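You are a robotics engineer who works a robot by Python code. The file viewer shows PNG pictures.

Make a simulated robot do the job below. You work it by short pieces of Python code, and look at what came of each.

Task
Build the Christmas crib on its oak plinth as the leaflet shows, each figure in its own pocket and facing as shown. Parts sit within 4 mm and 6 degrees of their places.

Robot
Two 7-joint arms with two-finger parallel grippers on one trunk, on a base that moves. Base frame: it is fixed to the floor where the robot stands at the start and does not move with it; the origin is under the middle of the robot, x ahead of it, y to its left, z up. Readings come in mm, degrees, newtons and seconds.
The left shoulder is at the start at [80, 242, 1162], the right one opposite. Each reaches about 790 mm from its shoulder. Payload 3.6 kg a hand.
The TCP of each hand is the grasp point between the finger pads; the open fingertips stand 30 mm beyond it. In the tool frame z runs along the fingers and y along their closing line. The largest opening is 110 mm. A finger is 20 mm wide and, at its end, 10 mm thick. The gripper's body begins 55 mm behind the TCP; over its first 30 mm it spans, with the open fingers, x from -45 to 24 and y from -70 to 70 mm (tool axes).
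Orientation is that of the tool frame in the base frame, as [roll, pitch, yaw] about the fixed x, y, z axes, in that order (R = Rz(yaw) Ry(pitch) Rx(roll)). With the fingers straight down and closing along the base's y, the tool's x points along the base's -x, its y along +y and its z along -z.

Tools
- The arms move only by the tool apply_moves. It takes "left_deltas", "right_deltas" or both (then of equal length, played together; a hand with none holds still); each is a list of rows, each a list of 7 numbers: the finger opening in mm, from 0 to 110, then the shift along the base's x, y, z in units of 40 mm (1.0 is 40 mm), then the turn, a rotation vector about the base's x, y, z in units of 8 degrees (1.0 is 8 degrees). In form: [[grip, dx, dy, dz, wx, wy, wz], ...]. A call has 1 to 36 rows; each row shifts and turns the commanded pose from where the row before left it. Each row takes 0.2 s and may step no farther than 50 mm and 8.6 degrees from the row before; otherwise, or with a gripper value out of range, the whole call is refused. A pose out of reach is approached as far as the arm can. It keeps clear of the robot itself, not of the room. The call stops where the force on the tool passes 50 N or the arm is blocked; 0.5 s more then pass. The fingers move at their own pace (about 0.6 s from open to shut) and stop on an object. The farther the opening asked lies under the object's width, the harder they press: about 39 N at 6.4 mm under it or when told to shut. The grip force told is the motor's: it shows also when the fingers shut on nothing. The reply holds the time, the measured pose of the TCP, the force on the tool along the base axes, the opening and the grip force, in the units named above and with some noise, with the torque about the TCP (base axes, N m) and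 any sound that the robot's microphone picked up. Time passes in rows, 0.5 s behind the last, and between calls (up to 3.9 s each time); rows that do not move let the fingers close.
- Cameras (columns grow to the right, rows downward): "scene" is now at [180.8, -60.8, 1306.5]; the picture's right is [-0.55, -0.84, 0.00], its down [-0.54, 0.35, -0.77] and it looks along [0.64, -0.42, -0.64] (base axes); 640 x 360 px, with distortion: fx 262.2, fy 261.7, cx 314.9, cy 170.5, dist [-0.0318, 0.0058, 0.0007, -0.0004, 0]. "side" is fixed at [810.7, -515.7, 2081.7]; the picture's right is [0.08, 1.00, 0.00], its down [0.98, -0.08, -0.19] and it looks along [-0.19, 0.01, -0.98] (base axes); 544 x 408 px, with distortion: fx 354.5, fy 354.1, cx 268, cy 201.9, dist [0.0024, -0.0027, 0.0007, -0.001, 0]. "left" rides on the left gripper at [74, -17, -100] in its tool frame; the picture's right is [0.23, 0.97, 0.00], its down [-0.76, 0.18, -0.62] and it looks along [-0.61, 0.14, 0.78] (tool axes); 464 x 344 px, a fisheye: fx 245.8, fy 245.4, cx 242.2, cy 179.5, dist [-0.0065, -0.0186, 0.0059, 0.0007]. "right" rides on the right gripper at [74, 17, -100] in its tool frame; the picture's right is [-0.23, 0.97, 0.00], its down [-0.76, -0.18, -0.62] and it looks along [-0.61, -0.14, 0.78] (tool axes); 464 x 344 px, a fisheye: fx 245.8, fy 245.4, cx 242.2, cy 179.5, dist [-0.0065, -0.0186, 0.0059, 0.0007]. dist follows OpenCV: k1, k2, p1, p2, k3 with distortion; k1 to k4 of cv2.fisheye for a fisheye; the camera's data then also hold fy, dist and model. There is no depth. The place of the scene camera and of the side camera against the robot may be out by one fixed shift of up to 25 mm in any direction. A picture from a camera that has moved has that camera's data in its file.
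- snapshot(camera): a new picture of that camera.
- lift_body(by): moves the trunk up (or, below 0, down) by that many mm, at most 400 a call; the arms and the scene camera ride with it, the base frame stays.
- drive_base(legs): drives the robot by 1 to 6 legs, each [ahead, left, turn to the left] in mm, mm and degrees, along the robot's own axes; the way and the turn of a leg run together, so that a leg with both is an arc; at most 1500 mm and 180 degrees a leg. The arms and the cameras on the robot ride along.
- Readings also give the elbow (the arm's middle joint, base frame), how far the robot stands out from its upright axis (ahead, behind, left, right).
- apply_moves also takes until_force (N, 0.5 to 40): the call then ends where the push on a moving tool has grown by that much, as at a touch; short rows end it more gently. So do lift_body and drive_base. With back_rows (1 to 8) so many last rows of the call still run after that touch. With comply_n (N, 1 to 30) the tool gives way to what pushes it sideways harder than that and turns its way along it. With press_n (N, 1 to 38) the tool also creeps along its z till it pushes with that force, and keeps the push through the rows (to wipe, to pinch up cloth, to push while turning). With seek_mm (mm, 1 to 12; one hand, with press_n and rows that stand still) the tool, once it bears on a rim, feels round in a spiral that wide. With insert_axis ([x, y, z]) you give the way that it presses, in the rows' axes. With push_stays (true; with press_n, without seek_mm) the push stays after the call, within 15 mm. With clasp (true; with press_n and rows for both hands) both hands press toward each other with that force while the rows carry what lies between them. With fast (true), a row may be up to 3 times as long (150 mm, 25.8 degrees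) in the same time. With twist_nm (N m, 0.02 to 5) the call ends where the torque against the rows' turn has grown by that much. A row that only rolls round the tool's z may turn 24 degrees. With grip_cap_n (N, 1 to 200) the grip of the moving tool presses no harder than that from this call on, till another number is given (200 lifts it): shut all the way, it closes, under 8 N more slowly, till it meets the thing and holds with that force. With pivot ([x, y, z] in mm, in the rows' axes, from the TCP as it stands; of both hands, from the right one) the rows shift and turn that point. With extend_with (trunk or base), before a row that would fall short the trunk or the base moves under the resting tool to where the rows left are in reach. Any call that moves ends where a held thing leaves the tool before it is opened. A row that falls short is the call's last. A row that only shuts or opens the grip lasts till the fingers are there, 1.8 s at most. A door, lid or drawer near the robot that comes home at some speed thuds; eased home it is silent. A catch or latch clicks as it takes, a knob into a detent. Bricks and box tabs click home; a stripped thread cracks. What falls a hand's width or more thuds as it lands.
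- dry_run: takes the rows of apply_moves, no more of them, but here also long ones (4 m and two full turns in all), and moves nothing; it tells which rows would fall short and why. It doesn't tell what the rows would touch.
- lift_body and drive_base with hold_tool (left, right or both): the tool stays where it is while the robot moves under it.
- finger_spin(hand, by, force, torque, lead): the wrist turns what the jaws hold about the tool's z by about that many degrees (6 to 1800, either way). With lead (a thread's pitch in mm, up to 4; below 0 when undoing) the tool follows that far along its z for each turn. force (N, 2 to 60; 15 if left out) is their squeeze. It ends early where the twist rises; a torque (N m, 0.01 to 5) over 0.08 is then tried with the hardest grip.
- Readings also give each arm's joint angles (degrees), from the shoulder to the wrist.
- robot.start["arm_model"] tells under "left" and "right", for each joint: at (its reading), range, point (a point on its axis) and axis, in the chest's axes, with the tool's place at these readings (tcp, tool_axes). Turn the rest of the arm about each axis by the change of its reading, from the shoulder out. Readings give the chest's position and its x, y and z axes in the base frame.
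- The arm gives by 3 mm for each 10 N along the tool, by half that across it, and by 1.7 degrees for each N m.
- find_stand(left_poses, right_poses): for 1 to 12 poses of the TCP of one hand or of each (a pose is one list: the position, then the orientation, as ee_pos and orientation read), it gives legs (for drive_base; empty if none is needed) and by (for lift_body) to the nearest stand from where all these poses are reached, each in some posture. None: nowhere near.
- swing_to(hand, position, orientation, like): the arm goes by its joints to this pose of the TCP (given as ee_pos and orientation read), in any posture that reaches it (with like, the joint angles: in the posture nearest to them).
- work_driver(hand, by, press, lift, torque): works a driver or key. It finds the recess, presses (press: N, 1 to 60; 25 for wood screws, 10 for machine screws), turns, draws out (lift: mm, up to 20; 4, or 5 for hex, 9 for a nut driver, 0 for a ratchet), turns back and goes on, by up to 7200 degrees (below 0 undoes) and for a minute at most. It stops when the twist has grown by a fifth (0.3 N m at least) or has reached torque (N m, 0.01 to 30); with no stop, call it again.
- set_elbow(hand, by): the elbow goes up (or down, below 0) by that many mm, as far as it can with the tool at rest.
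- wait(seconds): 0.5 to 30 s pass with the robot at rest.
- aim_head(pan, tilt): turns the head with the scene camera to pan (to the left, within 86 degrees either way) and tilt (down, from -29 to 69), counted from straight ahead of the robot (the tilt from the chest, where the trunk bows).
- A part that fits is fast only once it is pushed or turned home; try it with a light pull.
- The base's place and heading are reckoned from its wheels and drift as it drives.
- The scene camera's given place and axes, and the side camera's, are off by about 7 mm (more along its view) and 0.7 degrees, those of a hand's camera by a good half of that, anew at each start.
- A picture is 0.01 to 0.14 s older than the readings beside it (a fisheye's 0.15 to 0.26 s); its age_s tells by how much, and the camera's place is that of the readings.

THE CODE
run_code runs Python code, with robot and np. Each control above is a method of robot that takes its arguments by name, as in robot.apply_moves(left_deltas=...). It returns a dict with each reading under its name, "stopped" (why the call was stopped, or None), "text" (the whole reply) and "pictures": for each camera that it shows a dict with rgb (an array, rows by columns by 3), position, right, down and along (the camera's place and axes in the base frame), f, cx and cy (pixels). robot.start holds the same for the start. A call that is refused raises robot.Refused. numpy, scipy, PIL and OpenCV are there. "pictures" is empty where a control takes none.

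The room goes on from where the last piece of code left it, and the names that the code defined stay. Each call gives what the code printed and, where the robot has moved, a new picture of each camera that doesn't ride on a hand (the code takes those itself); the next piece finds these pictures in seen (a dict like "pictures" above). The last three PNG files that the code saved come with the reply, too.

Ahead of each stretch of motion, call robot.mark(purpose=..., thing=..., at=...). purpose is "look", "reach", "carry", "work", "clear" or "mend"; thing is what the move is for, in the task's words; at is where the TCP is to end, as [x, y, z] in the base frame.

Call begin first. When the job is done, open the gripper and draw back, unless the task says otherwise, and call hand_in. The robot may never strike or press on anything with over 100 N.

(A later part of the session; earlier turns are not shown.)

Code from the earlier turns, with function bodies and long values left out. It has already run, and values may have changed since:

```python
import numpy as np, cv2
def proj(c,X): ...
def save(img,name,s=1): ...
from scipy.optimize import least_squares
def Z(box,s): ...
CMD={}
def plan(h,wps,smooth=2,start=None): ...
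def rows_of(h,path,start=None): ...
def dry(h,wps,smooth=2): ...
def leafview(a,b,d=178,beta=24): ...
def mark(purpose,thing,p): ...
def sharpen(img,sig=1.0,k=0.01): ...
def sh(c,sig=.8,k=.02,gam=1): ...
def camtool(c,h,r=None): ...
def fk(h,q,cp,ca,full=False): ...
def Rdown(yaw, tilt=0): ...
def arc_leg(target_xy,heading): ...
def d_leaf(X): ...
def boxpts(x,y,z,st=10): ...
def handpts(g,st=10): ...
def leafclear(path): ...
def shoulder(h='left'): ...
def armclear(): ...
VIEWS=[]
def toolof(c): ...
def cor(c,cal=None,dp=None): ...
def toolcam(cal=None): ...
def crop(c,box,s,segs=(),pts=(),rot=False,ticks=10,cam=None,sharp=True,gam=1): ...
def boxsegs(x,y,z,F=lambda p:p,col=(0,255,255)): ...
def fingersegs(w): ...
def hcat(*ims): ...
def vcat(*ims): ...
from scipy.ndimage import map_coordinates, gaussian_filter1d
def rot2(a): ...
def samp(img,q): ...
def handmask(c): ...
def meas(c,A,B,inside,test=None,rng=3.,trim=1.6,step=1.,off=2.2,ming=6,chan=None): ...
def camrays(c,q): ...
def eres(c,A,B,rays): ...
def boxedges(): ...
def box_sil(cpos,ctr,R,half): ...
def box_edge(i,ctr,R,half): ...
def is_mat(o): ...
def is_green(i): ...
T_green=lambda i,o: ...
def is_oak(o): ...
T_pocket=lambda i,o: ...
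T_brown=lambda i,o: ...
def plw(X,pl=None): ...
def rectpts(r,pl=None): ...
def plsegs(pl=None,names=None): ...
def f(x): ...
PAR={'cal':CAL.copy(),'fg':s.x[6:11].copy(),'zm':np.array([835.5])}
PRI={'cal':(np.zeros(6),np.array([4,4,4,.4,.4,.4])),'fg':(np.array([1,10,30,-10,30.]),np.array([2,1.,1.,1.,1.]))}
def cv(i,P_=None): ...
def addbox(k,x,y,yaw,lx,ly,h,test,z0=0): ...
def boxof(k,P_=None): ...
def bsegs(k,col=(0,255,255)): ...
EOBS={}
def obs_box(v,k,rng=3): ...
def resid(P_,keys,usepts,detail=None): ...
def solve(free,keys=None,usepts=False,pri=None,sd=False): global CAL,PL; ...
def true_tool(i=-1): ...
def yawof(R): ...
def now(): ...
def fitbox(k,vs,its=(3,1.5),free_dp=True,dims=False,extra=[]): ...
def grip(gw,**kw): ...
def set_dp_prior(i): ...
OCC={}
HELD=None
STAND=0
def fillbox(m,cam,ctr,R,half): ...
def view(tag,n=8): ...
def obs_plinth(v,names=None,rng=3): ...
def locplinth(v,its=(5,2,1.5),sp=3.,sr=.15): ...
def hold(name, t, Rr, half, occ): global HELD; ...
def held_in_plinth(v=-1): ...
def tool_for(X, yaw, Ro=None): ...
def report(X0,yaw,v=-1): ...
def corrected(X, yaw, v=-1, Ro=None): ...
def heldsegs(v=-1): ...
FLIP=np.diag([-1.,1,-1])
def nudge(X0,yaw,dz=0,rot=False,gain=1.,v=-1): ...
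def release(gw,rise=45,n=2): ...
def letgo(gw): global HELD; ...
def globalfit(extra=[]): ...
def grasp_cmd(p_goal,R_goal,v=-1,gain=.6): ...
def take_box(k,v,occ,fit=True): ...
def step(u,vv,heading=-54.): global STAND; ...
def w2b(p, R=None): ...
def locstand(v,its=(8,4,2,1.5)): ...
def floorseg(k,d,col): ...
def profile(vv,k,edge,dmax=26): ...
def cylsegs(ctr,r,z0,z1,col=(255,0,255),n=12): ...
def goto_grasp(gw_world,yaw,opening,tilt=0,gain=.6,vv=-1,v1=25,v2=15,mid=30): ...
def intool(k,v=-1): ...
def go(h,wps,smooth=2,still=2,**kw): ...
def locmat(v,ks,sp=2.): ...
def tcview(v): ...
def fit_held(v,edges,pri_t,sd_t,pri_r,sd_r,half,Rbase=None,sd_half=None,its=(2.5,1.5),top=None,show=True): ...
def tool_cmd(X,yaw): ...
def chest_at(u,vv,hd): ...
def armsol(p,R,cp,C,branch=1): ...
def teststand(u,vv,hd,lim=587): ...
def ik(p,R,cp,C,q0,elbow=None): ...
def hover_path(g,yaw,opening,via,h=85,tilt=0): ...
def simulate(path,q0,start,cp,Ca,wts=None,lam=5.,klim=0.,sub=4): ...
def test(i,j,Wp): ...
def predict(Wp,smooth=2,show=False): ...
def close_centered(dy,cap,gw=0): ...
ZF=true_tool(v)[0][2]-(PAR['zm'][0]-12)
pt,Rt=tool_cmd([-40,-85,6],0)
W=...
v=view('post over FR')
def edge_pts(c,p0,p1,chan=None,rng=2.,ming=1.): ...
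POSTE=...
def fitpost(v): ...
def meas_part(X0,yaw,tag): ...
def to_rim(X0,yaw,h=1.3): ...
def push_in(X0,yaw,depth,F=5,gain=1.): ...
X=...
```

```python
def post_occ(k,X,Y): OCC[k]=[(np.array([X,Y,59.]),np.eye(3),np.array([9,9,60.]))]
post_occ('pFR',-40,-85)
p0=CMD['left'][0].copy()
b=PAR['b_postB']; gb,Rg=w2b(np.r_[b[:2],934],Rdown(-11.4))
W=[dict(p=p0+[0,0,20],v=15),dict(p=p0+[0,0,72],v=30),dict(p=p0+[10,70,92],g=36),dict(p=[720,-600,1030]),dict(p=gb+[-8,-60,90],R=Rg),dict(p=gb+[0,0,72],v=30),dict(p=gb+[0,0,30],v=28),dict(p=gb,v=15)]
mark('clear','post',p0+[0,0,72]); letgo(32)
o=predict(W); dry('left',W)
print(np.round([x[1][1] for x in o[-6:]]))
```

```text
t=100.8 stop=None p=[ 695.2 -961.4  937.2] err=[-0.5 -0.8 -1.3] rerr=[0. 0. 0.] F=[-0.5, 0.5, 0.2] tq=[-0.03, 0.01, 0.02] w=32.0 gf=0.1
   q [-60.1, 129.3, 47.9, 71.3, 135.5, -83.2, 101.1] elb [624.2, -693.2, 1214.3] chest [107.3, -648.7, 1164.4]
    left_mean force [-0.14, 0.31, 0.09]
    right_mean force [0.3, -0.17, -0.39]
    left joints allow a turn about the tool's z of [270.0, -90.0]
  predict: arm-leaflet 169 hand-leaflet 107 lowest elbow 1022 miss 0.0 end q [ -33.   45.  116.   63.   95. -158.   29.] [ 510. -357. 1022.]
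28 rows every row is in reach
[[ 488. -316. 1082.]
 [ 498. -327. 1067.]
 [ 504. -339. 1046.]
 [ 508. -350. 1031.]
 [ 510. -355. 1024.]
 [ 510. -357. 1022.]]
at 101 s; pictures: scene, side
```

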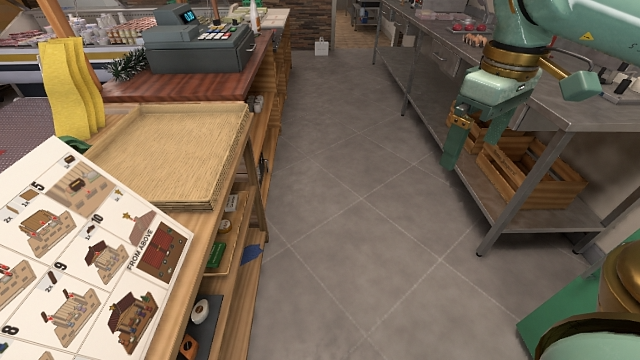

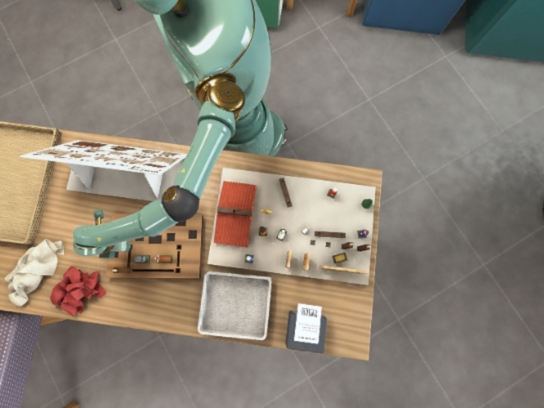

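```python
def pick_post(k,W,refs):
    global ZF
    mark('reach','post',W[-1]['p'])
    r=go('left',W)
    v=view('at post '+k); locmat(v,refs); fitbox('post'+k,[v]); intool('post'+k)
    p,R=true_tool(v); ctr,Rb,h=boxof('post'+k); t=R.T@(ctr-p)
    im=crop(cv(v),(150,40,340,230),4,bsegs('post'+k))
    if r['stopped'] or np.abs(t[:2]).max()>3: save(im,'a.png'); print('NOT gripping'); return False
    close_centered(t[1],200)
    v=view('post gripped '+k); locmat(v,refs); ZF=true_tool(v)[0][2]-(PAR['zm'][0]-12); print('ZF',ZF)
    hold('post',[t[0]-.9,0,ZF],FLIP,[7.8,7.8,59],[([0,0,60],[9,9,62])])
    save(hcat(im,crop(cv(v),(205,70,285,220),5,gam=.6)),'a.png'); return True
ok=pick_post('B',W,['beam2','sheep','joseph','postA','king'])
pt,Rt=tool_cmd([40,85,5.5],0); p0=CMD['left'][0].copy()
W=[dict(p=p0+[0,0,15],v=12),dict(p=p0+[0,0,55],v=30),dict(p=[728,-290,1020],v=35),dict(p=[720,-480,1035],R=Rt),dict(p=[725,-620,1035]),dict(p=[pt[0]-8,pt[1]+50,1012]),dict(p=pt+[0,0,35]),dict(p=pt,v=18)]
o=predict(W); dry('left',W+[dict(p=pt-[0,0,25])])
```

```text
t=106.9 stop=None p=[ 739.9 -218.5  934.6] err=[-1.45 -0.13  0.6 ] rerr=[-0.08  0.12  0.54] F=[-0.3, 0.3, -0.3] tq=[0.04, 0.0, 0.01] w=35.2 gf=0.0
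   q [-45.3, 41.2, 108.0, 63.3, 102.3, -143.8, 26.8] elb [485.1, -327.6, 1040.7] chest [106.4, -649.9, 1161.4]
    left_mean force [-0.33, 0.04, -0.15]
    right_mean force [-0.01, 0.01, -0.27]
    left joints allow a turn about the tool's z of [200.0, -150.0]
view 32 at post B
  locmat 32 [303, 55, 50, 152, 0] [ 0.46 -0.46 -0.16 -0.02 -0.37 -0.19] sd [0.21 0.13 0.18]
postB [ 741.96 -218.33  -10.29   16.     16.01  106.  ] [133] {(32, 'b_postB'): [(1, 68, -0.03, 0.27), (2, 17, 0.04, 0.17), (4, 33, -0.12, 0.34), (8, 15, 0.32, 0.27)]}
  underside in tool [-0.22  2.63 97.43] rot [0.11 0.27 0.76] tcp [ 740.82 -220.6   933.96]
t=107.8 stop=None p=[ 743.5 -216.3  934.2] err=[ 1.65 -0.41  0.2 ] rerr=[-0.1   0.02  0.04] F=[-0.6, 0.2, 0.0] tq=[0.03, 0.0, 0.01] w=15.3 gf=38.8
   q [-45.3, 41.8, 108.4, 62.0, 101.0, -143.2, 25.0] elb [486.9, -332.9, 1044.7] chest [106.4, -649.9, 1161.4]
    left_mean force [-0.44, 0.07, -0.22]
    right_mean force [0.01, 0.12, -0.1]
    left joints allow a turn about the tool's z of [200.0, -150.0]
view 33 post gripped B
  locmat 33 [300, 56, 47, 225, 0] [-0.64 -0.78 -0.06 -0.05 -0.31 -0.21] sd [0.2  0.12 0.17]
ZF 109.2106734530621
  predict: arm-leaflet 230 hand-leaflet 158 lowest elbow 1045 miss 0.0 end q [ -64.   99.   69.   80.  126. -104.   96.] [ 650. -543. 1169.]
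23 rows every row is in reach
at 108 s; pictures: scene, side, a.png
```

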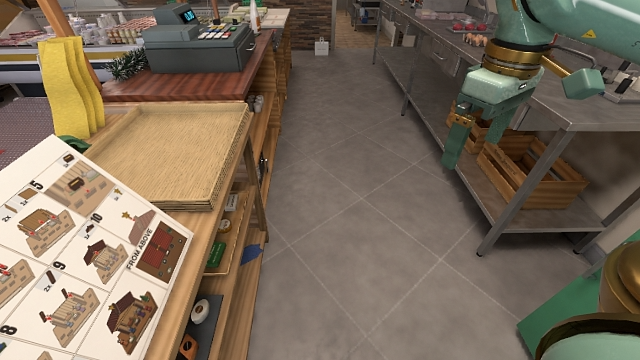

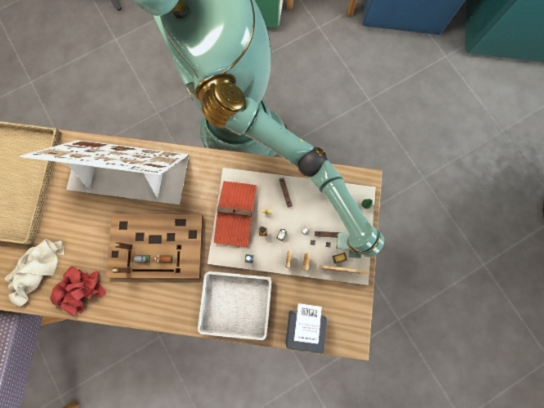

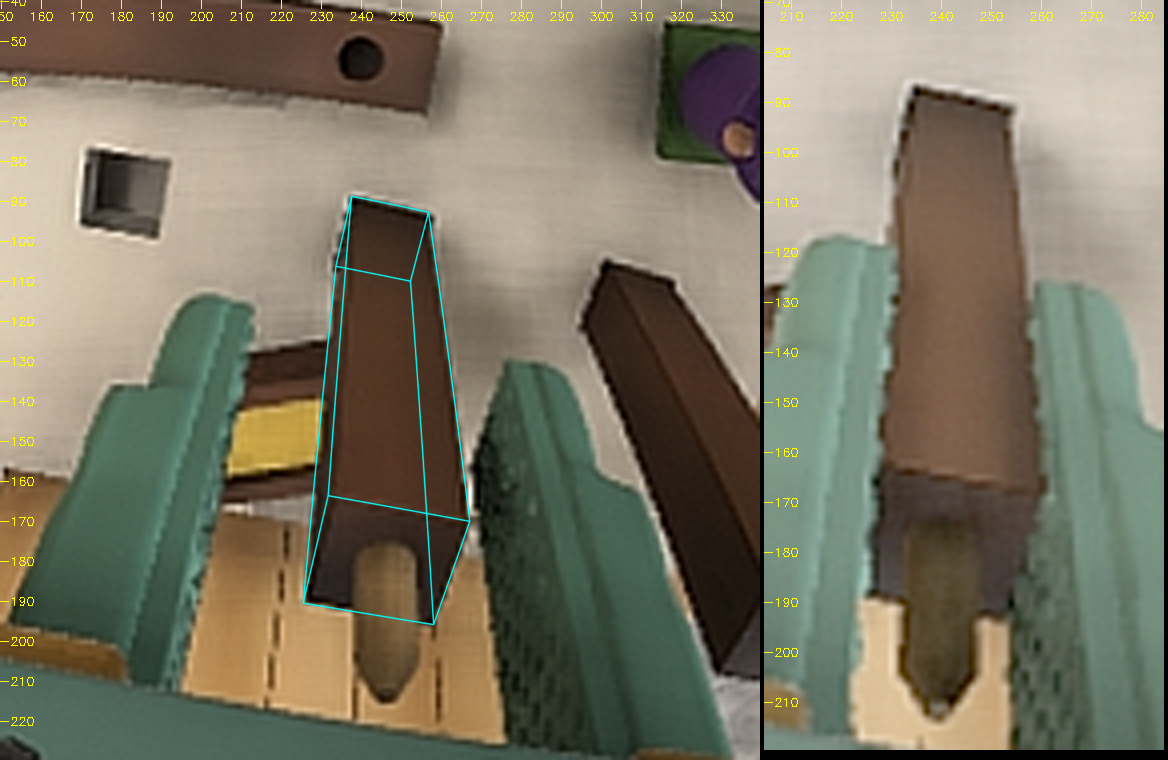

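```python
def place_post(X0,W):
    mark('carry','post',W[-1]['p']-[0,0,23.5])
    r=go('left',W)
    if r['stopped']: return
    v=view('post over hole'); locplinth(v); fitpost(v); X,e=report(X0,0)
    ims=[crop(cv(v),(215,60,275,125),8,plsegs()+heldsegs(),gam=.6)]; save(ims[0],'a.png')
    if np.abs(X[:2]-X0).max()>2.5 or np.abs(e).max()>1.2: print('check'); return
    if np.abs(X[:2]-X0).max()>.3: X,e=to_rim(X0,0)
    if np.abs(X[:2]-X0).max()<1.1: X,e=push_in(X0,0,18)
    save(hcat(ims[0],crop(cv(len(VIEWS)-1),(215,60,275,125),8,plsegs()+heldsegs(),gam=.6)),'a.png')
    return X
X=place_post([40,85],W)
```

```text
t=112.7 stop=None p=[ 786.5 -798.9  960.3] err=[ 0.35 -0.87  0.27] rerr=[-0.19  0.11  0.33] F=[-0.3, -0.4, 0.3] tq=[-0.03, 0.03, -0.01] w=15.3 gf=38.6
   q [-48.2, 100.2, 50.3, 80.6, 127.4, -99.5, 94.3] elb [651.3, -544.3, 1183.1] chest [106.5, -650.2, 1161.0]
    left_mean force [0.23, -0.19, -0.84]
    right_mean force [0.09, 0.36, 0.0]
    left joints allow a turn about the tool's z of [260.0, -80.0]
view 34 post over hole
  loc n=514 rms=0.10px dp-prior [ 0.57 -1.28 -0.2  -0.14  0.01 -0.09] sd [0.29 0.24 0.32 0.11 0.14 0.04]
  held t [ -1.09   0.11 109.28] rot [ 0.01 -0.23 -0.13] size [ 15.5   15.94 117.79] sd [0.14 0.15 0.25 0.28 0.13 0.31 0.06 0.1  0.18] res [(13, 0.01, 0.08), (21, -0.04, 0.24), (5, 0.04, 0.11), (28, 0.01, 0.14), (4, -0.09, 0.15)]
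  part off by [ 0.34 -2.79  4.39] rot [-0.33 -0.15  0.12]
check
at 113 s; pictures: scene, side, a.png
```

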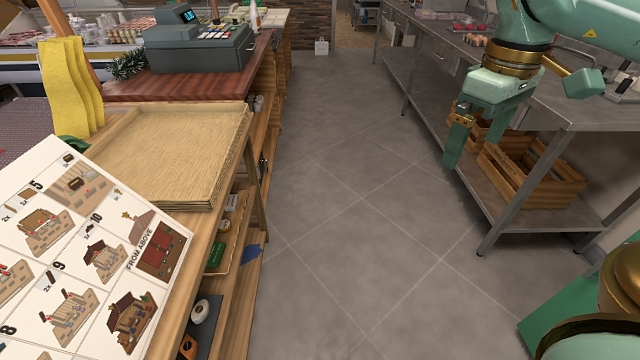

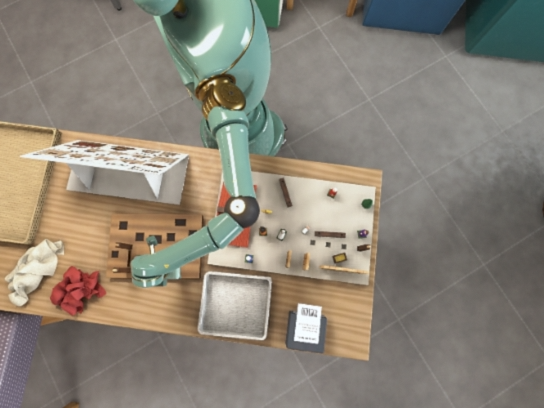

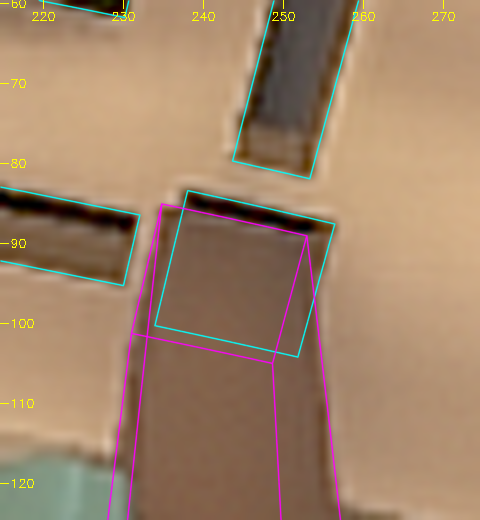

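```python
X0=[40,85]
X,e=to_rim(X0,0)
if np.abs(X[:2]-X0).max()<1.1: X,e=push_in(X0,0,18)
save(crop(cv(len(VIEWS)-1),(215,60,275,125),8,plsegs()+heldsegs(),gam=.6),'a.png')
```

```text
t=113.6 stop=None p=[ 785.  -794.9  957. ] err=[-1.02  0.32  0.06] rerr=[-0.09  0.11  0.45] F=[0.8, -0.3, -0.4] tq=[-0.01, -0.01, 0.01] w=15.3 gf=39.0
   q [-48.1, 99.5, 50.1, 81.2, 126.8, -99.2, 94.2] elb [650.1, -542.5, 1179.8] chest [106.5, -650.3, 1161.0]
    left_mean force [0.33, -0.64, 0.15]
    right_mean force [0.16, -0.19, -0.31]
    left joints allow a turn about the tool's z of [260.0, -80.0]
view 35 at rim
  loc n=515 rms=0.11px dp-prior [ 1.5  -1.35 -0.23 -0.16 -0.   -0.03] sd [0.28 0.26 0.37 0.12 0.14 0.04]
  part off by [-0.34  0.81  1.26] rot [-0.29 -0.12  0.13]
t=115.9 stop=stopped in row 8 (left hand): the force on the tool changed by as much as was asked; the commanded pose now lies on the row's line, as far along as the tool got p=[ 786.9 -795.4  937.1] err=[0.6  0.65 3.83] rerr=[-0.31 -0.08  0.35] F=[1.5, -0.4, 2.5] tq=[0.0, -0.03, 0.01] w=15.3 gf=39.2
   q [-49.5, 100.4, 47.0, 80.5, 125.6, -93.5, 91.4] elb [651.1, -543.1, 1179.4] chest [106.1, -650.1, 1162.3]
    left joints allow a turn about the tool's z of [260.0, -80.0]
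    stopped in row 8 (left hand) the force on the tool changed by as much as was asked; the commanded pose now lies on the row's line, as far along as the tool got
view 36 down
  loc n=521 rms=0.11px dp-prior [ 0.08 -1.49  0.31 -0.05  0.04 -0.1 ] sd [0.25 0.2  0.31 0.11 0.14 0.04]
  part off by [  0.32   0.12 -17.24] rot [-0.33 -0.23  0.05]
at 116 s; pictures: scene, side, a.png
```

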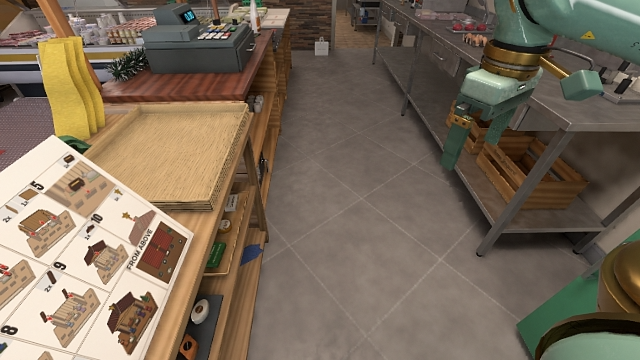

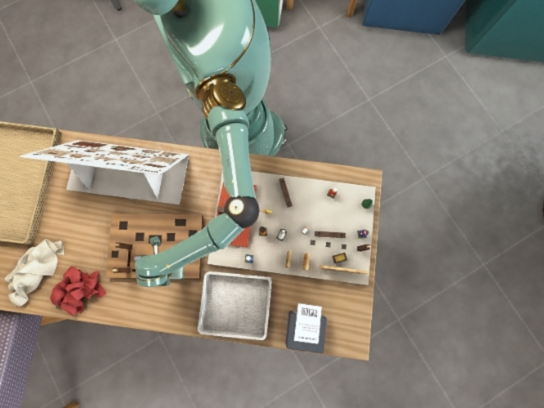

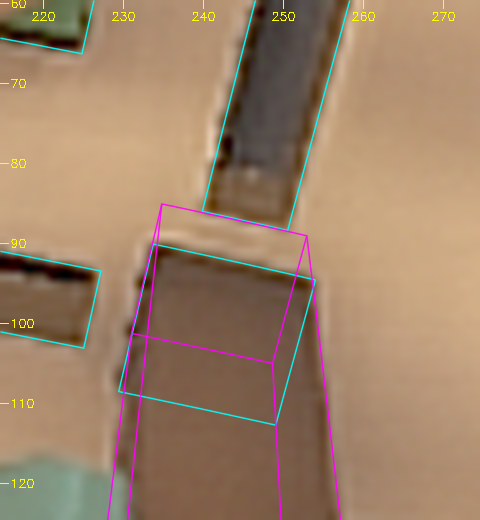

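```python
def refit_stand(vs):
    # shift the stand offset by the mean residual of settled views
    d=np.mean([PAR[f'dp{i}']-PRI[f'dp{i}'][0] for i in vs],0); PAR[f'st{STAND}'][:2]+=d[:2]
    for i in range(len(VIEWS)):
        if VIEWS[i].get('stand')==STAND: PAR[f'dp{i}'][:2]-=d[:2]
    print('stand',PAR[f'st{STAND}'],d)
refit_stand([27,28,29,30,31,32,33,34,35,36])
post_occ('pBL',40,85)
p0=CMD['left'][0].copy()
b=PAR['b_postA']; gb,Rg=w2b(np.r_[b[:2],934]+[0,.8,0],Rdown(-11.4))
W=[dict(p=p0+[0,0,20],v=15),dict(p=p0+[0,0,72],v=30),dict(p=p0+[-15,70,90],g=36),dict(p=[735,-500,1028]),dict(p=gb+[-10,-60,85],R=Rg),dict(p=gb+[0,0,70],v=30),dict(p=gb+[0,0,30],v=28),dict(p=gb,v=15)]
mark('clear','post',p0+[0,0,72]); letgo(32)
o=predict(W); rows=rows_of('left',plan('left',W)); txt=robot.dry_run(left_deltas=rows)['text']; print(txt)
if txt.startswith('every'):
    ok=pick_post('A',W,['beam2','sheep','joseph'])
    pt,Rt=tool_cmd([-40,85,5.5],0); p0=CMD['left'][0].copy()
    W=[dict(p=p0+[0,0,15],v=12),dict(p=p0+[0,0,50],v=30),dict(p=[738,-240,1012],v=35),dict(p=[722,-420,1032],R=Rt),dict(p=[720,-620,1035]),dict(p=[pt[0]+2,pt[1]+50,1012]),dict(p=pt+[0,0,35]),dict(p=pt,v=18)]
    o=predict(W); dry('left',W+[dict(p=pt-[0,0,25])])
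```

```text
stand [-0.34 -1.62 -0.16] [ 0.23 -0.99 -0.09 -0.07 -0.13 -0.12]
t=116.5 stop=None p=[ 787.  -796.1  936.7] err=[ 0.1 -0.7 -0.4] rerr=[ 0.23  0.39 -0.  ] F=[-0.1, 0.6, -0.5] tq=[-0.03, -0.05, 0.03] w=31.8 gf=0.1
   q [-49.6, 100.6, 46.9, 80.3, 125.7, -93.5, 91.3] elb [651.2, -543.9, 1181.8] chest [106.5, -650.1, 1162.3]
    left_mean force [0.28, -0.13, 0.43]
    right_mean force [-0.11, 0.12, 0.17]
    left joints allow a turn about the tool's z of [260.0, -80.0]
  predict: arm-leaflet 231 hand-leaflet 167 lowest elbow 1084 miss 0.0 end q [ -49.   52.  124.   36.   76. -129.   -1.] [ 529. -344. 1084.]
every row is in reach
t=122.3 stop=None p=[ 750.9 -162.2  933.2] err=[-1.05 -0.08 -0.8 ] rerr=[ 0.08  0.39 -0.06] F=[0.3, -0.6, 0.3] tq=[0.0, 0.04, 0.04] w=36.1 gf=0.0
   q [-52.4, 51.0, 118.5, 36.4, 83.4, -127.5, 0.2] elb [526.8, -337.7, 1089.3] chest [106.6, -649.6, 1159.5]
    left_mean force [-0.16, -0.02, 0.35]
    right_mean force [0.16, 0.14, 0.27]
    left joints allow a turn about the tool's z of [170.0, -170.0]
view 37 at post A
  locmat 37 [260, 16, 47] [ 0.57  0.7   3.25  0.09 -0.04 -0.27] sd [0.24 0.21 0.35]
postA [ 753.57 -163.89  -10.43   16.     16.02  106.01] [199] {(37, 'b_postA'): [(1, 72, 0.19, 0.37), (2, 17, -0.07, 0.17), (4, 70, -0.04, 0.2), (8, 15, 0.6, 0.14), (11, 25, -0.42, 0.28)]}
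  underside in tool [-1.49 -0.02 99.64] rot [-0.11 -0.28  1.24] tcp [ 752.56 -163.85  936.16]
t=122.9 stop=None p=[ 751.  -162.3  933.1] err=[-0.95 -0.18 -0.9 ] rerr=[ 0.08  0.39 -0.06] F=[-0.2, 0.6, 0.5] tq=[0.02, 0.0, -0.01] w=15.1 gf=39.4
   q [-52.4, 51.0, 118.5, 36.4, 83.4, -127.5, 0.2] elb [526.8, -337.7, 1089.3] chest [106.5, -649.6, 1159.6]
    left_mean force [0.22, -0.02, 0.48]
    right_mean force [0.11, -0.35, 0.15]
    left joints allow a turn about the tool's z of [170.0, -170.0]
view 38 post gripped A
  locmat 38 [255, 16, 48] [ 0.73  0.63  2.76  0.04 -0.04 -0.28] sd [0.24 0.21 0.34]
ZF 111.05497576793675
  predict: arm-leaflet 202 hand-leaflet 99 lowest elbow 1083 miss 0.0 end q [ -64.   92.   72.  103.  125. -107.  114.] [ 644. -508. 1159.]
24 rows every row is in reach
at 123 s; pictures: scene, side, a.png
```

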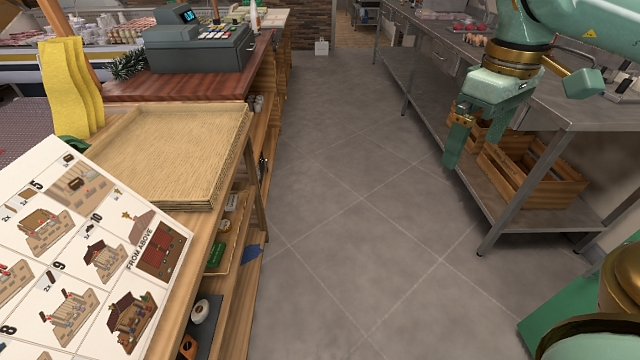

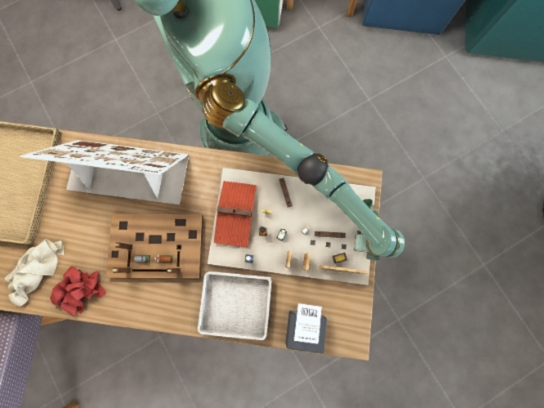

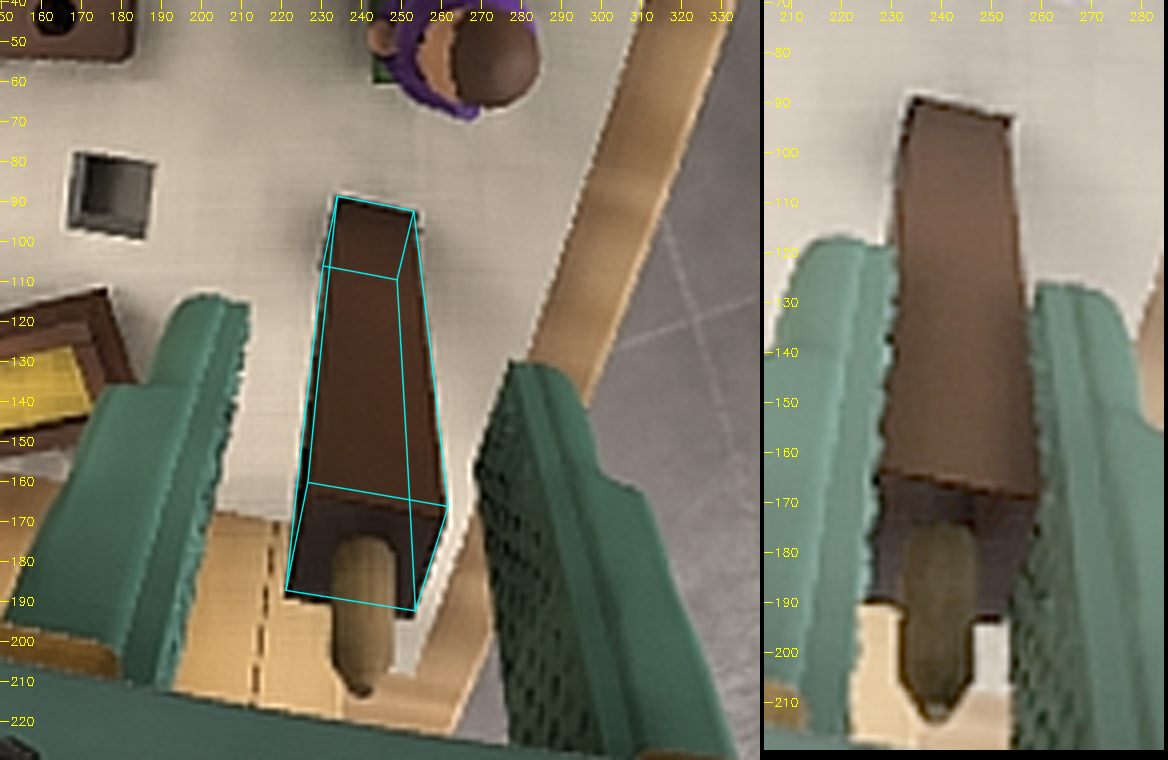

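```python
T_sock=lambda i,o: is_mat(o) and i.sum()<.8*o.sum()
for k in 'BCD':
    b=PAR['b_post'+k]; addbox('sock'+k,b[0]+.4,b[1],-11.4,17.2,17.2,.02,T_sock); PRI['b_sock'+k]=(PAR['b_sock'+k].copy(),np.array([3,3,1,.5,.5,.001]))
for rg in(3,1.5):
    obs=[(27,'D'),(28,'D'),(32,'D'),(33,'D'),(32,'C'),(33,'C'),(37,'B'),(37,'C'),(37,'D'),(38,'B'),(38,'C'),(38,'D')]
    for vv,k in obs: obs_box(vv,'sock'+k,rg)
    for vv in(37,38): EOBS.pop((vv,'b_joseph'),None); EOBS.pop((vv,'b_postA'),None)
    keys=[kk for kk in EOBS if kk[0] in(27,28,32,33,37,38) and 'post' not in kk[1]]
    S=solve(['b_sockB','b_sockC','b_sockD','dp37','dp38'],keys,sd=True,pri={f'dp{i}':(PRI[f'dp{i}'][0],np.array([1.5,1.5,1.5,.12,.12,.3])) for i in(37,38)})
for k in 'BCD': print(PAR['b_sock'+k])
for i in(37,38): print(PAR[f'dp{i}']-PRI[f'dp{i}'][0],S[f'dp{i}'])
ZF=true_tool(38)[0][2]-(PAR['zm'][0]-12); print(ZF)
save(crop(cv(38),(0,0,464,260),3,sum([bsegs(k) for k in('sockB','sockC','sockD','beam2','sheep','joseph')],[])),'a.png')
```

```text
[ 742.72 -218.15  -11.36   17.45   17.66    0.02]
[ 732.05 -271.9   -11.47   17.56   17.68    0.02]
[ 721.23 -325.66  -11.64   17.61   17.47    0.02]
[ 0.41  0.58  1.36 -0.2   0.03 -0.13] [0.25 0.16 0.48 0.12 0.11 0.07]
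[ 0.62  0.39  0.73 -0.25  0.04 -0.16] [0.26 0.17 0.48 0.12 0.12 0.07]
109.01989566998418
at 123 s; pictures: a.png
```

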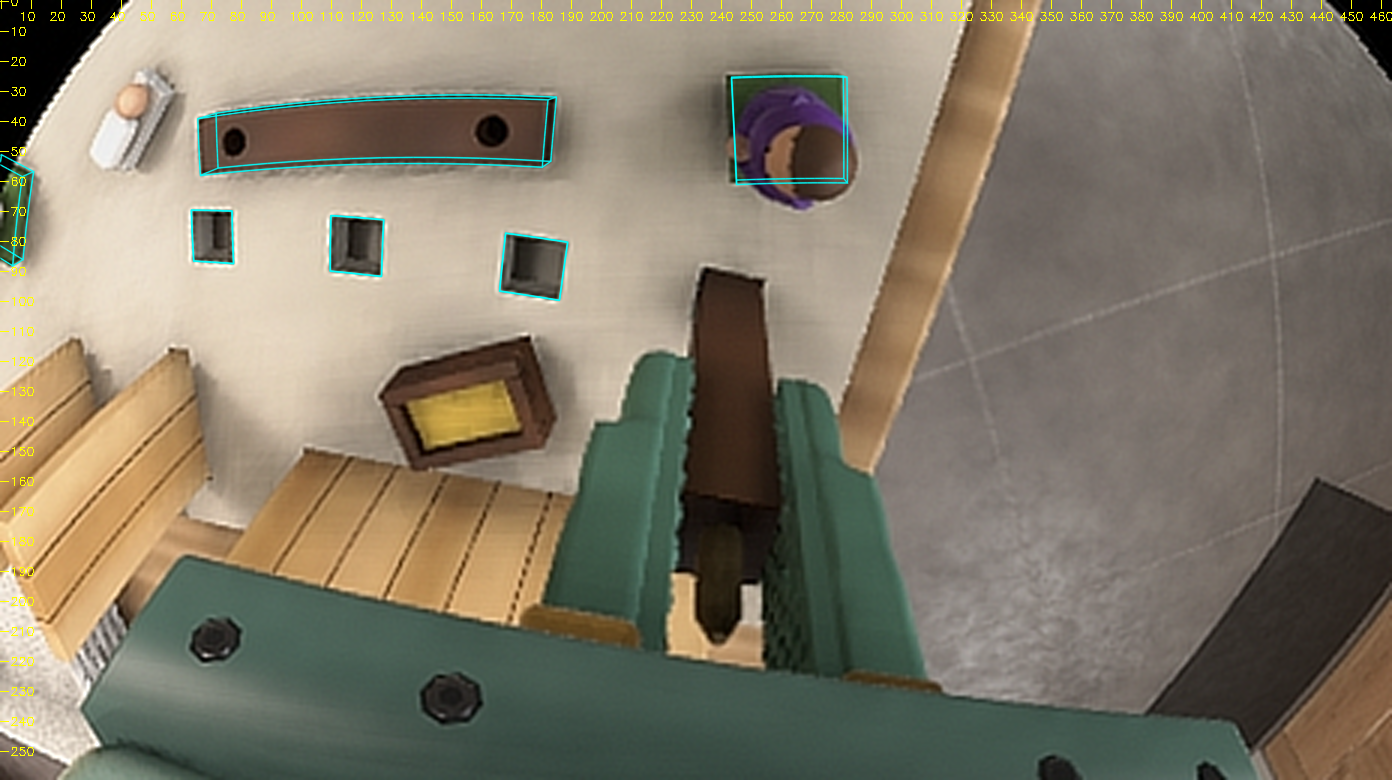

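```python
hold('post',[-1.8,0,ZF],FLIP,[7.8,7.8,59],[([0,0,60],[9,9,62])])
pt,Rt=tool_cmd([-40,85,5.5],0)
W=[dict(p=p0+[0,0,15],v=12),dict(p=p0+[0,0,50],v=30),dict(p=[738,-240,1012],v=35),dict(p=[722,-420,1032],R=Rt),dict(p=[720,-620,1035]),dict(p=[pt[0]+2,pt[1]+50,1012]),dict(p=pt+[0,0,35]),dict(p=pt,v=18)]
def fitpost(v):
    t,Rr,half=fit_held(v,POSTE,[HELD['t'][0],-.1,ZF],[1.5,.6,.25],[0,0,0],[.4,.6,.3],[7.8,7.8,59],sd_half=[.05,.08,.15])
    hold('post',t,Rr,half,[([0,0,60],[9,9,62])])
X=place_post([-40,85],W)
```

```text
t=128.0 stop=None p=[ 705.9 -792.9  960.5] err=[ 0.21 -1.66  0.66] rerr=[ 0.   -0.   -0.37] F=[0.6, 0.0, -0.2] tq=[0.03, -0.04, -0.02] w=15.1 gf=39.3
   q [-56.3, 92.7, 63.1, 102.2, 123.7, -105.3, 112.6] elb [645.9, -507.0, 1165.1] chest [107.3, -648.8, 1163.9]
    left_mean force [0.08, -0.26, -0.61]
    right_mean force [-0.4, 0.31, -0.17]
    left joints allow a turn about the tool's z of [280.0, -60.0]
view 39 post over hole
  loc n=656 rms=0.13px dp-prior [-0.56 -0.66 -1.52 -0.12  0.07 -0.  ] sd [0.16 0.16 0.17 0.07 0.08 0.03]
  held t [ -2.02   0.24 109.13] rot [ 0.16 -0.31 -0.12] size [ 15.44  15.9  117.66] sd [0.15 0.15 0.28 0.29 0.17 0.31 0.07 0.1  0.24] res [(13, 0.01, 0.08), (23, -0.08, 0.38), (5, 0.08, 0.11), (28, 0.02, 0.22), (4, -0.09, 0.04)]
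  part off by [ 0.12 -2.24  5.24] rot [ 0.03 -0.29 -0.45]
t=128.9 stop=None p=[ 704.9 -789.7  955.6] err=[-0.85 -0.7  -0.29] rerr=[ 0.09 -0.11 -0.32] F=[-0.1, -0.3, 0.0] tq=[-0.02, 0.0, -0.02] w=15.1 gf=38.9
   q [-56.4, 92.1, 62.8, 102.8, 122.9, -104.7, 112.7] elb [641.3, -507.1, 1164.6] chest [107.2, -648.8, 1163.8]
    left_mean force [0.21, 0.16, 0.01]
    right_mean force [-0.07, 0.11, 0.28]
    left joints allow a turn about the tool's z of [280.0, -60.0]
view 40 at rim
  loc n=656 rms=0.14px dp-prior [ 0.34 -0.03  0.46 -0.13  0.08 -0.01] sd [0.17 0.17 0.17 0.08 0.08 0.03]
  part off by [-0.25  1.34  1.14] rot [ 0.1  -0.38  0.01]
at 129 s; pictures: scene, side, a.png
```

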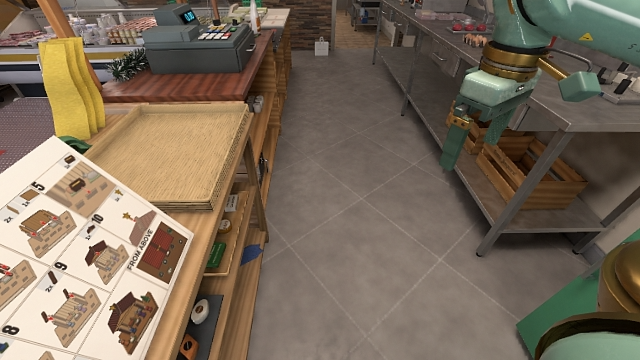

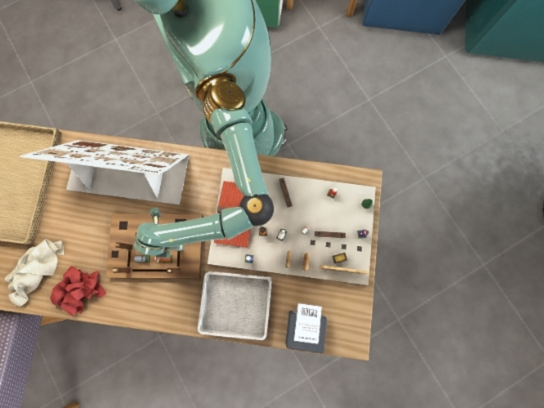

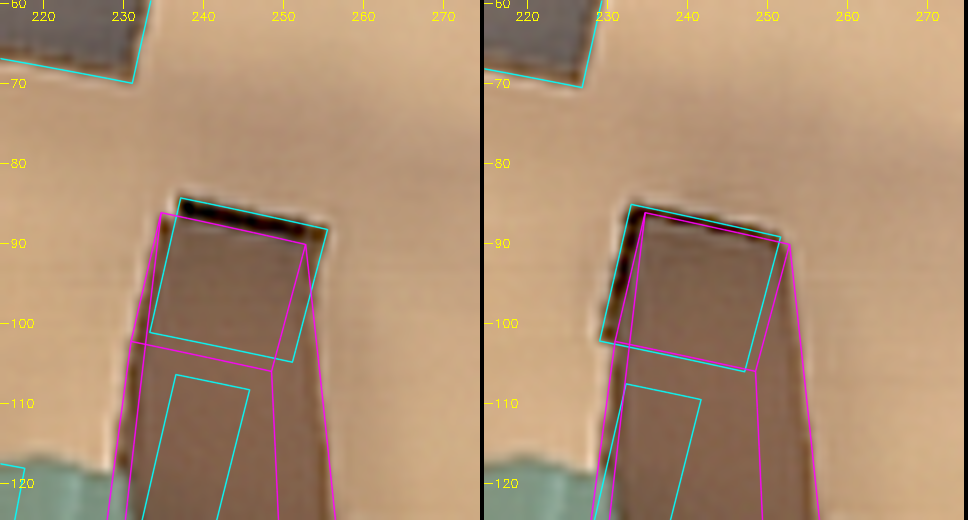

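```python
X,e=push_in([-40,85],0,18,gain=.6)
save(crop(cv(len(VIEWS)-1),(215,60,275,125),8,plsegs()+heldsegs(),gam=.6),'a.png')
```

```text
t=131.1 stop=stopped in row 8 (left hand): the force on the tool changed by as much as was asked; the commanded pose now lies on the row's line, as far along as the tool got p=[ 704.4 -790.1  937.9] err=[-1.43 -0.29  5.48] rerr=[ 0.09 -0.21 -0.32] F=[1.6, 0.3, 2.5] tq=[0.09, -0.11, -0.02] w=15.1 gf=39.0
   q [-57.8, 92.7, 60.5, 102.4, 120.1, -99.9, 110.8] elb [644.9, -511.6, 1164.7] chest [107.0, -648.5, 1163.8]
    left joints allow a turn about the tool's z of [280.0, -60.0]
    stopped in row 8 (left hand) the force on the tool changed by as much as was asked; the commanded pose now lies on the row's line, as far along as the tool got
view 41 down
  loc n=699 rms=0.14px dp-prior [ 0.13 -0.6  -1.09 -0.08  0.16 -0.05] sd [0.13 0.13 0.14 0.07 0.08 0.03]
  part off by [ -0.37   0.27 -17.47] rot [ 0.17 -0.34  0.02]
at 131 s; pictures: scene, side, a.png
```

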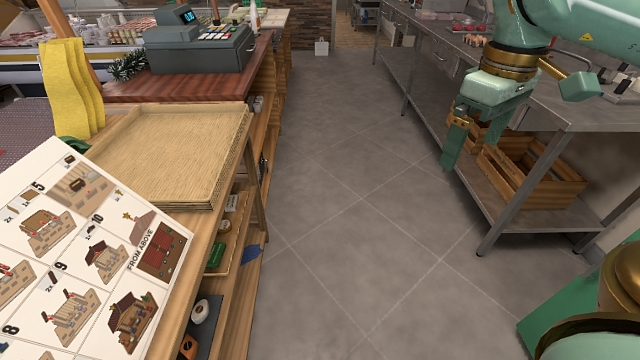

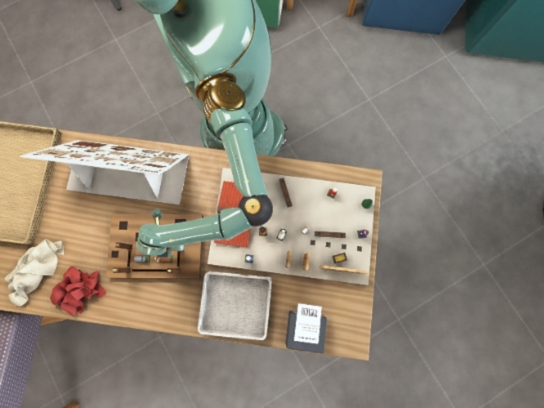

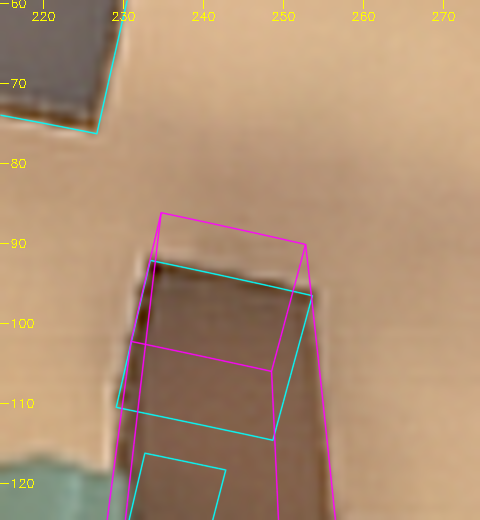

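```python
def is_pine(i): return i[0]>1.08*i[1] and i[1]>1.15*i[2] and i[0]>90
T_pine=lambda i,o: is_pine(i) and is_mat(o) and (o[2]/o[0])>(i[2]/i[0])+.12
addbox('wall1',784.5,-360.5,-11.5,53.6,7.6,106,T_pine); addbox('wall2',773.5,-417.5,-11.5,53.6,7.6,106,T_pine); addbox('back',819,-239.5,78.5,143.6,7.6,106,T_pine)
segs=bsegs('wall1')+bsegs('wall2')+bsegs('back')
save(crop(cv(16),(120,85,390,225),5,segs),'a.png')
save(crop(cv(2),(280,0,400,110),9,segs),'b.png')
save(crop(cv(27),(40,90,400,250),4,segs),'c.png')
```

```text
at 131 s; pictures: a.png, b.png, c.png
```

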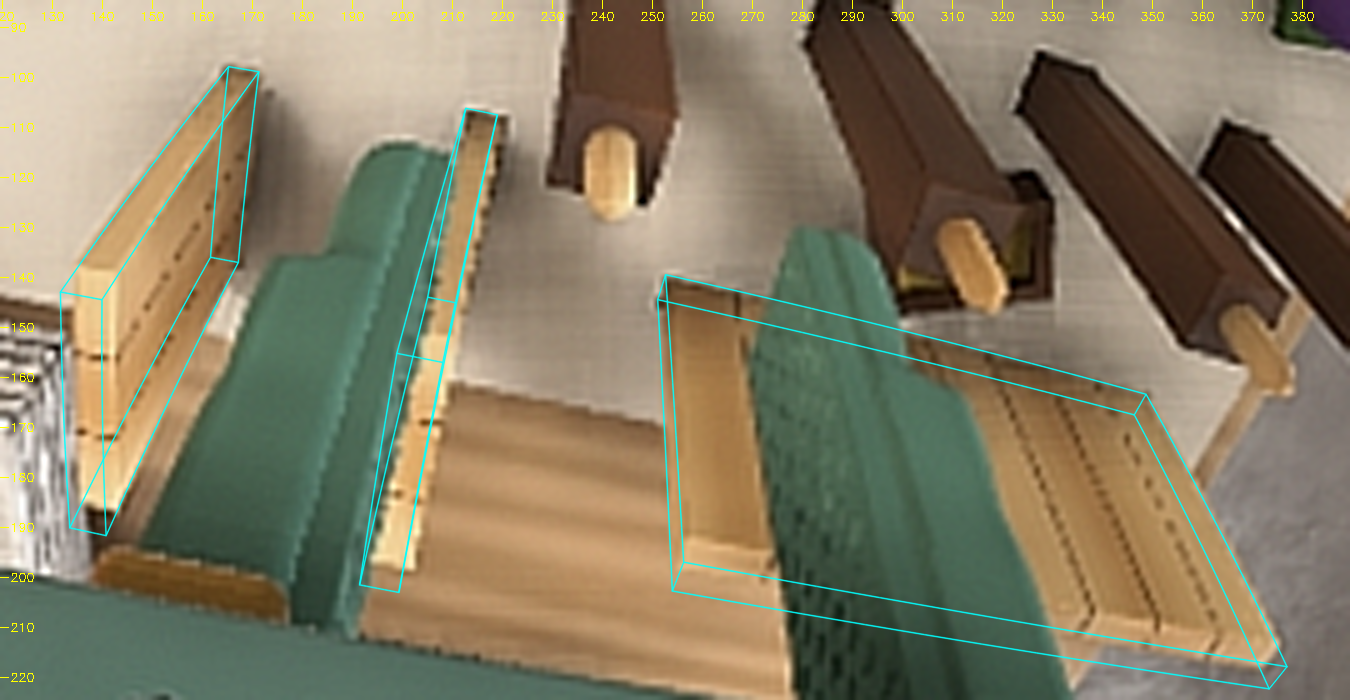

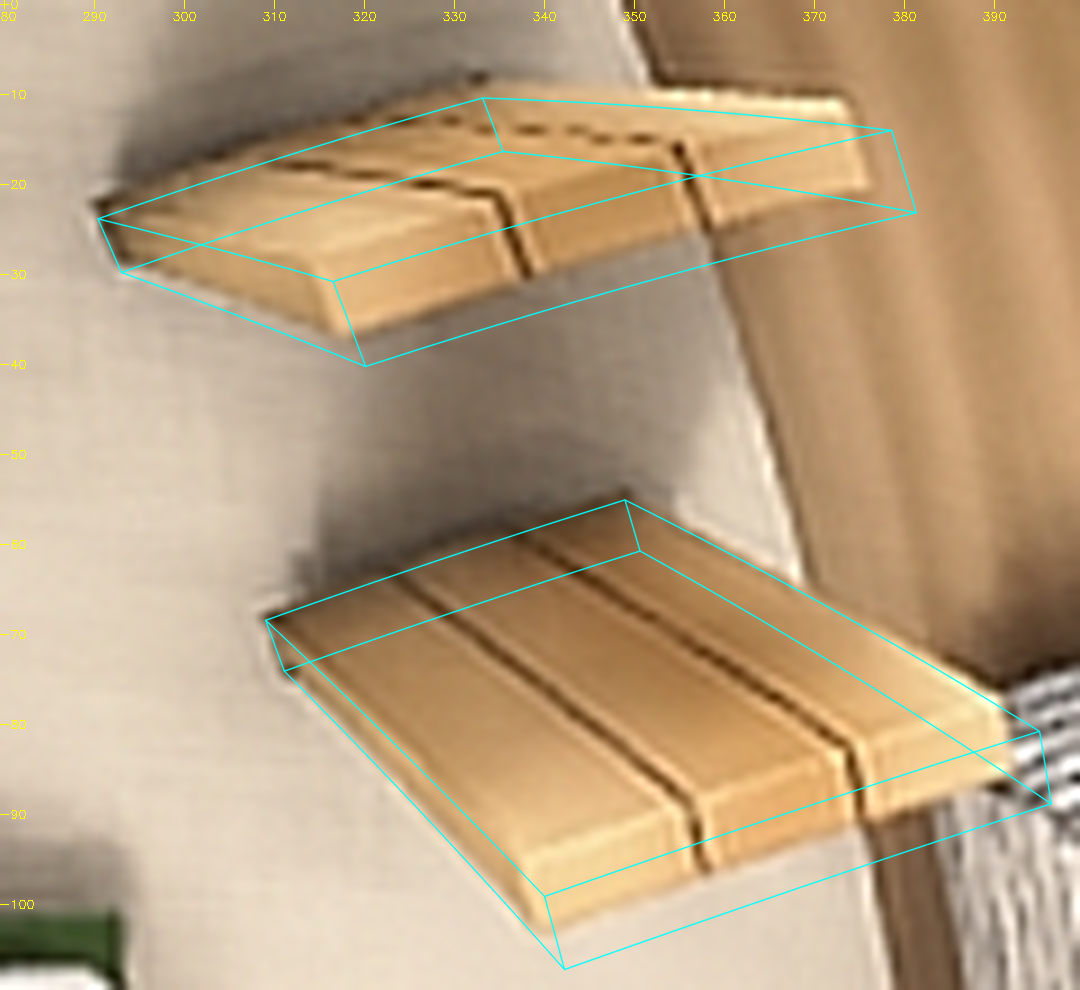

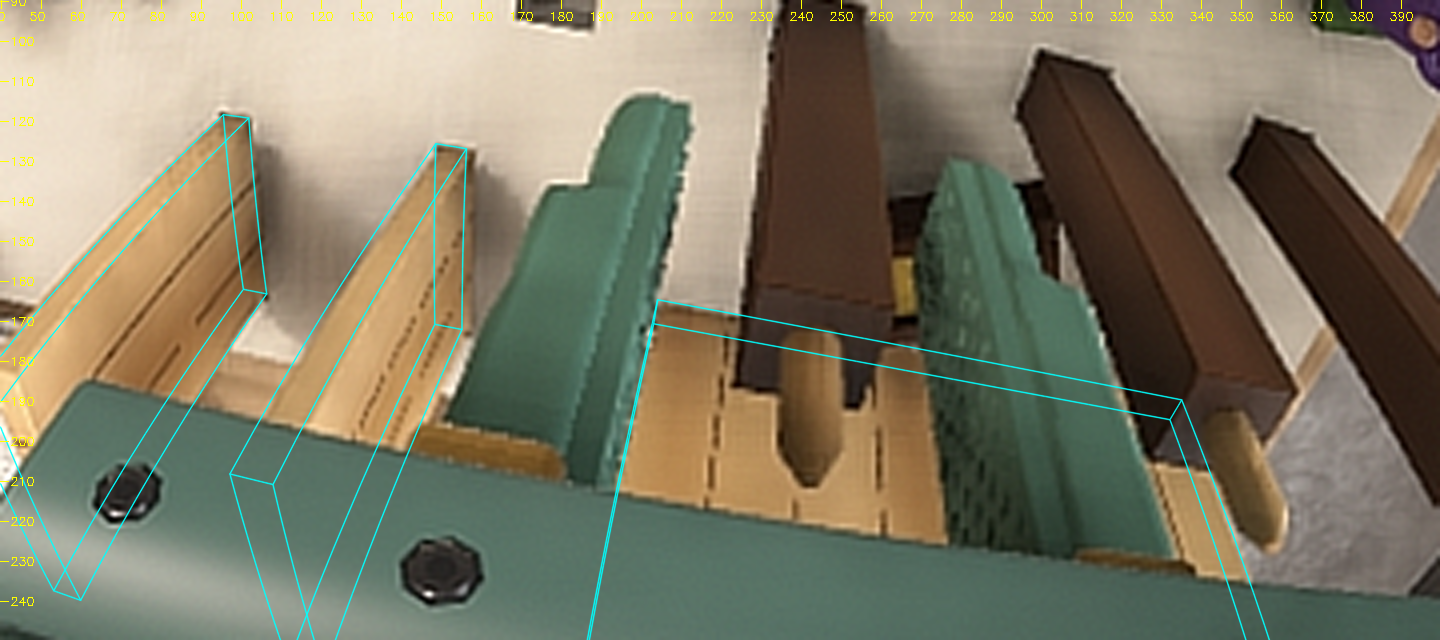

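```python
za=Z((120,85),5); zb=Z((280,0),9)
def fit_pts(k,obs,sd=(5,5,2,1,.3,8)):
    b0=PAR['b_'+k].copy()
    def f(b):
        P_=dict(PAR); P_['b_'+k]=b; ctr,R,h=boxof(k,P_)
        return np.concatenate([proj(cv(vv),ctr+R@(np.array(cn)*h))[0]-q for vv,cn,q in obs]+[(b-b0)/sd*.5])
    s=least_squares(f,b0); PAR['b_'+k]=s.x; print(k,s.x,np.round(s.fun[:-6],1))
fit_pts('wall2',[(16,(-1,-1,1),za(76,266)),(16,(-1,1,1),za(117,270)),(16,(1,-1,1),za(78,508)),(16,(1,1,1),za(118,512)),(16,(-1,-1,-1),za(228,68)),(2,(-1,1,1),zb(521,861)),(2,(-1,-1,1),zb(547,935)),(2,(1,-1,1),zb(1013,770))])
fit_pts('wall1',[(16,(-1,1,1),za(449,337)),(16,(1,-1,1),za(373,567)),(16,(1,1,1),za(415,571)),(2,(-1,1,1),zb(316,258)),(2,(-1,-1,1),zb(343,340)),(2,(1,1,1),zb(847,102)),(2,(1,-1,1),zb(872,187))])
fit_pts('back',[(16,(-1,1,1),za(684,535)),(16,(-1,-1,1),za(682,560)),(16,(1,1,1),za(1284,641)),(16,(1,-1,1),za(1270,663)),(16,(-1,1,-1),za(667,281)),(16,(1,1,-1),za(1142,398))])
post_occ('pFL',-40,85)
p0=CMD['left'][0].copy()
b=PAR['b_wall2']; gb,Rg=w2b(np.r_[b[:2],925],Rdown(-11.5))
W=[dict(p=p0+[0,0,20],v=15),dict(p=p0+[0,0,72],v=30),dict(p=p0+[15,70,85],g=28),dict(p=gb+[-8,-50,80],R=Rg),dict(p=gb+[0,0,62],v=30),dict(p=gb+[0,0,30],v=28),dict(p=gb,v=15)]
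o=predict(W); dry('left',W)
```

```text
wall2 [ 774.56 -418.14  -11.47   54.6     7.67   97.08] [ 0.   0.4 -0.   1.   0.8 -0.9 -0.1 -0.2 -0.4  0.1 -0.2  0.3 -0.9 -0.   0.7  0.3]
wall1 [ 785.47 -359.23  -10.32   53.6     7.62   98.59] [ 0.6  0.9  0.3 -0.9 -0.4 -0.3 -0.5  0.5  0.2  0.4  0.3  0.1  0.4 -0.5]
back [ 819.4  -237.85   78.76  144.26    7.18   97.9 ] [ 0.7  0.2 -1.   0.6 -0.7  0.1 -1.1 -0.1  0.5 -0.7  1.8 -0.6]
  predict: arm-leaflet 198 hand-leaflet 99 lowest elbow 998 miss 0.0 end q [ -29.   43.   84.   90.  122. -162.   75.] [ 513. -376.  998.]
19 rows every row is in reach
at 131 s; pictures: scene, side
```

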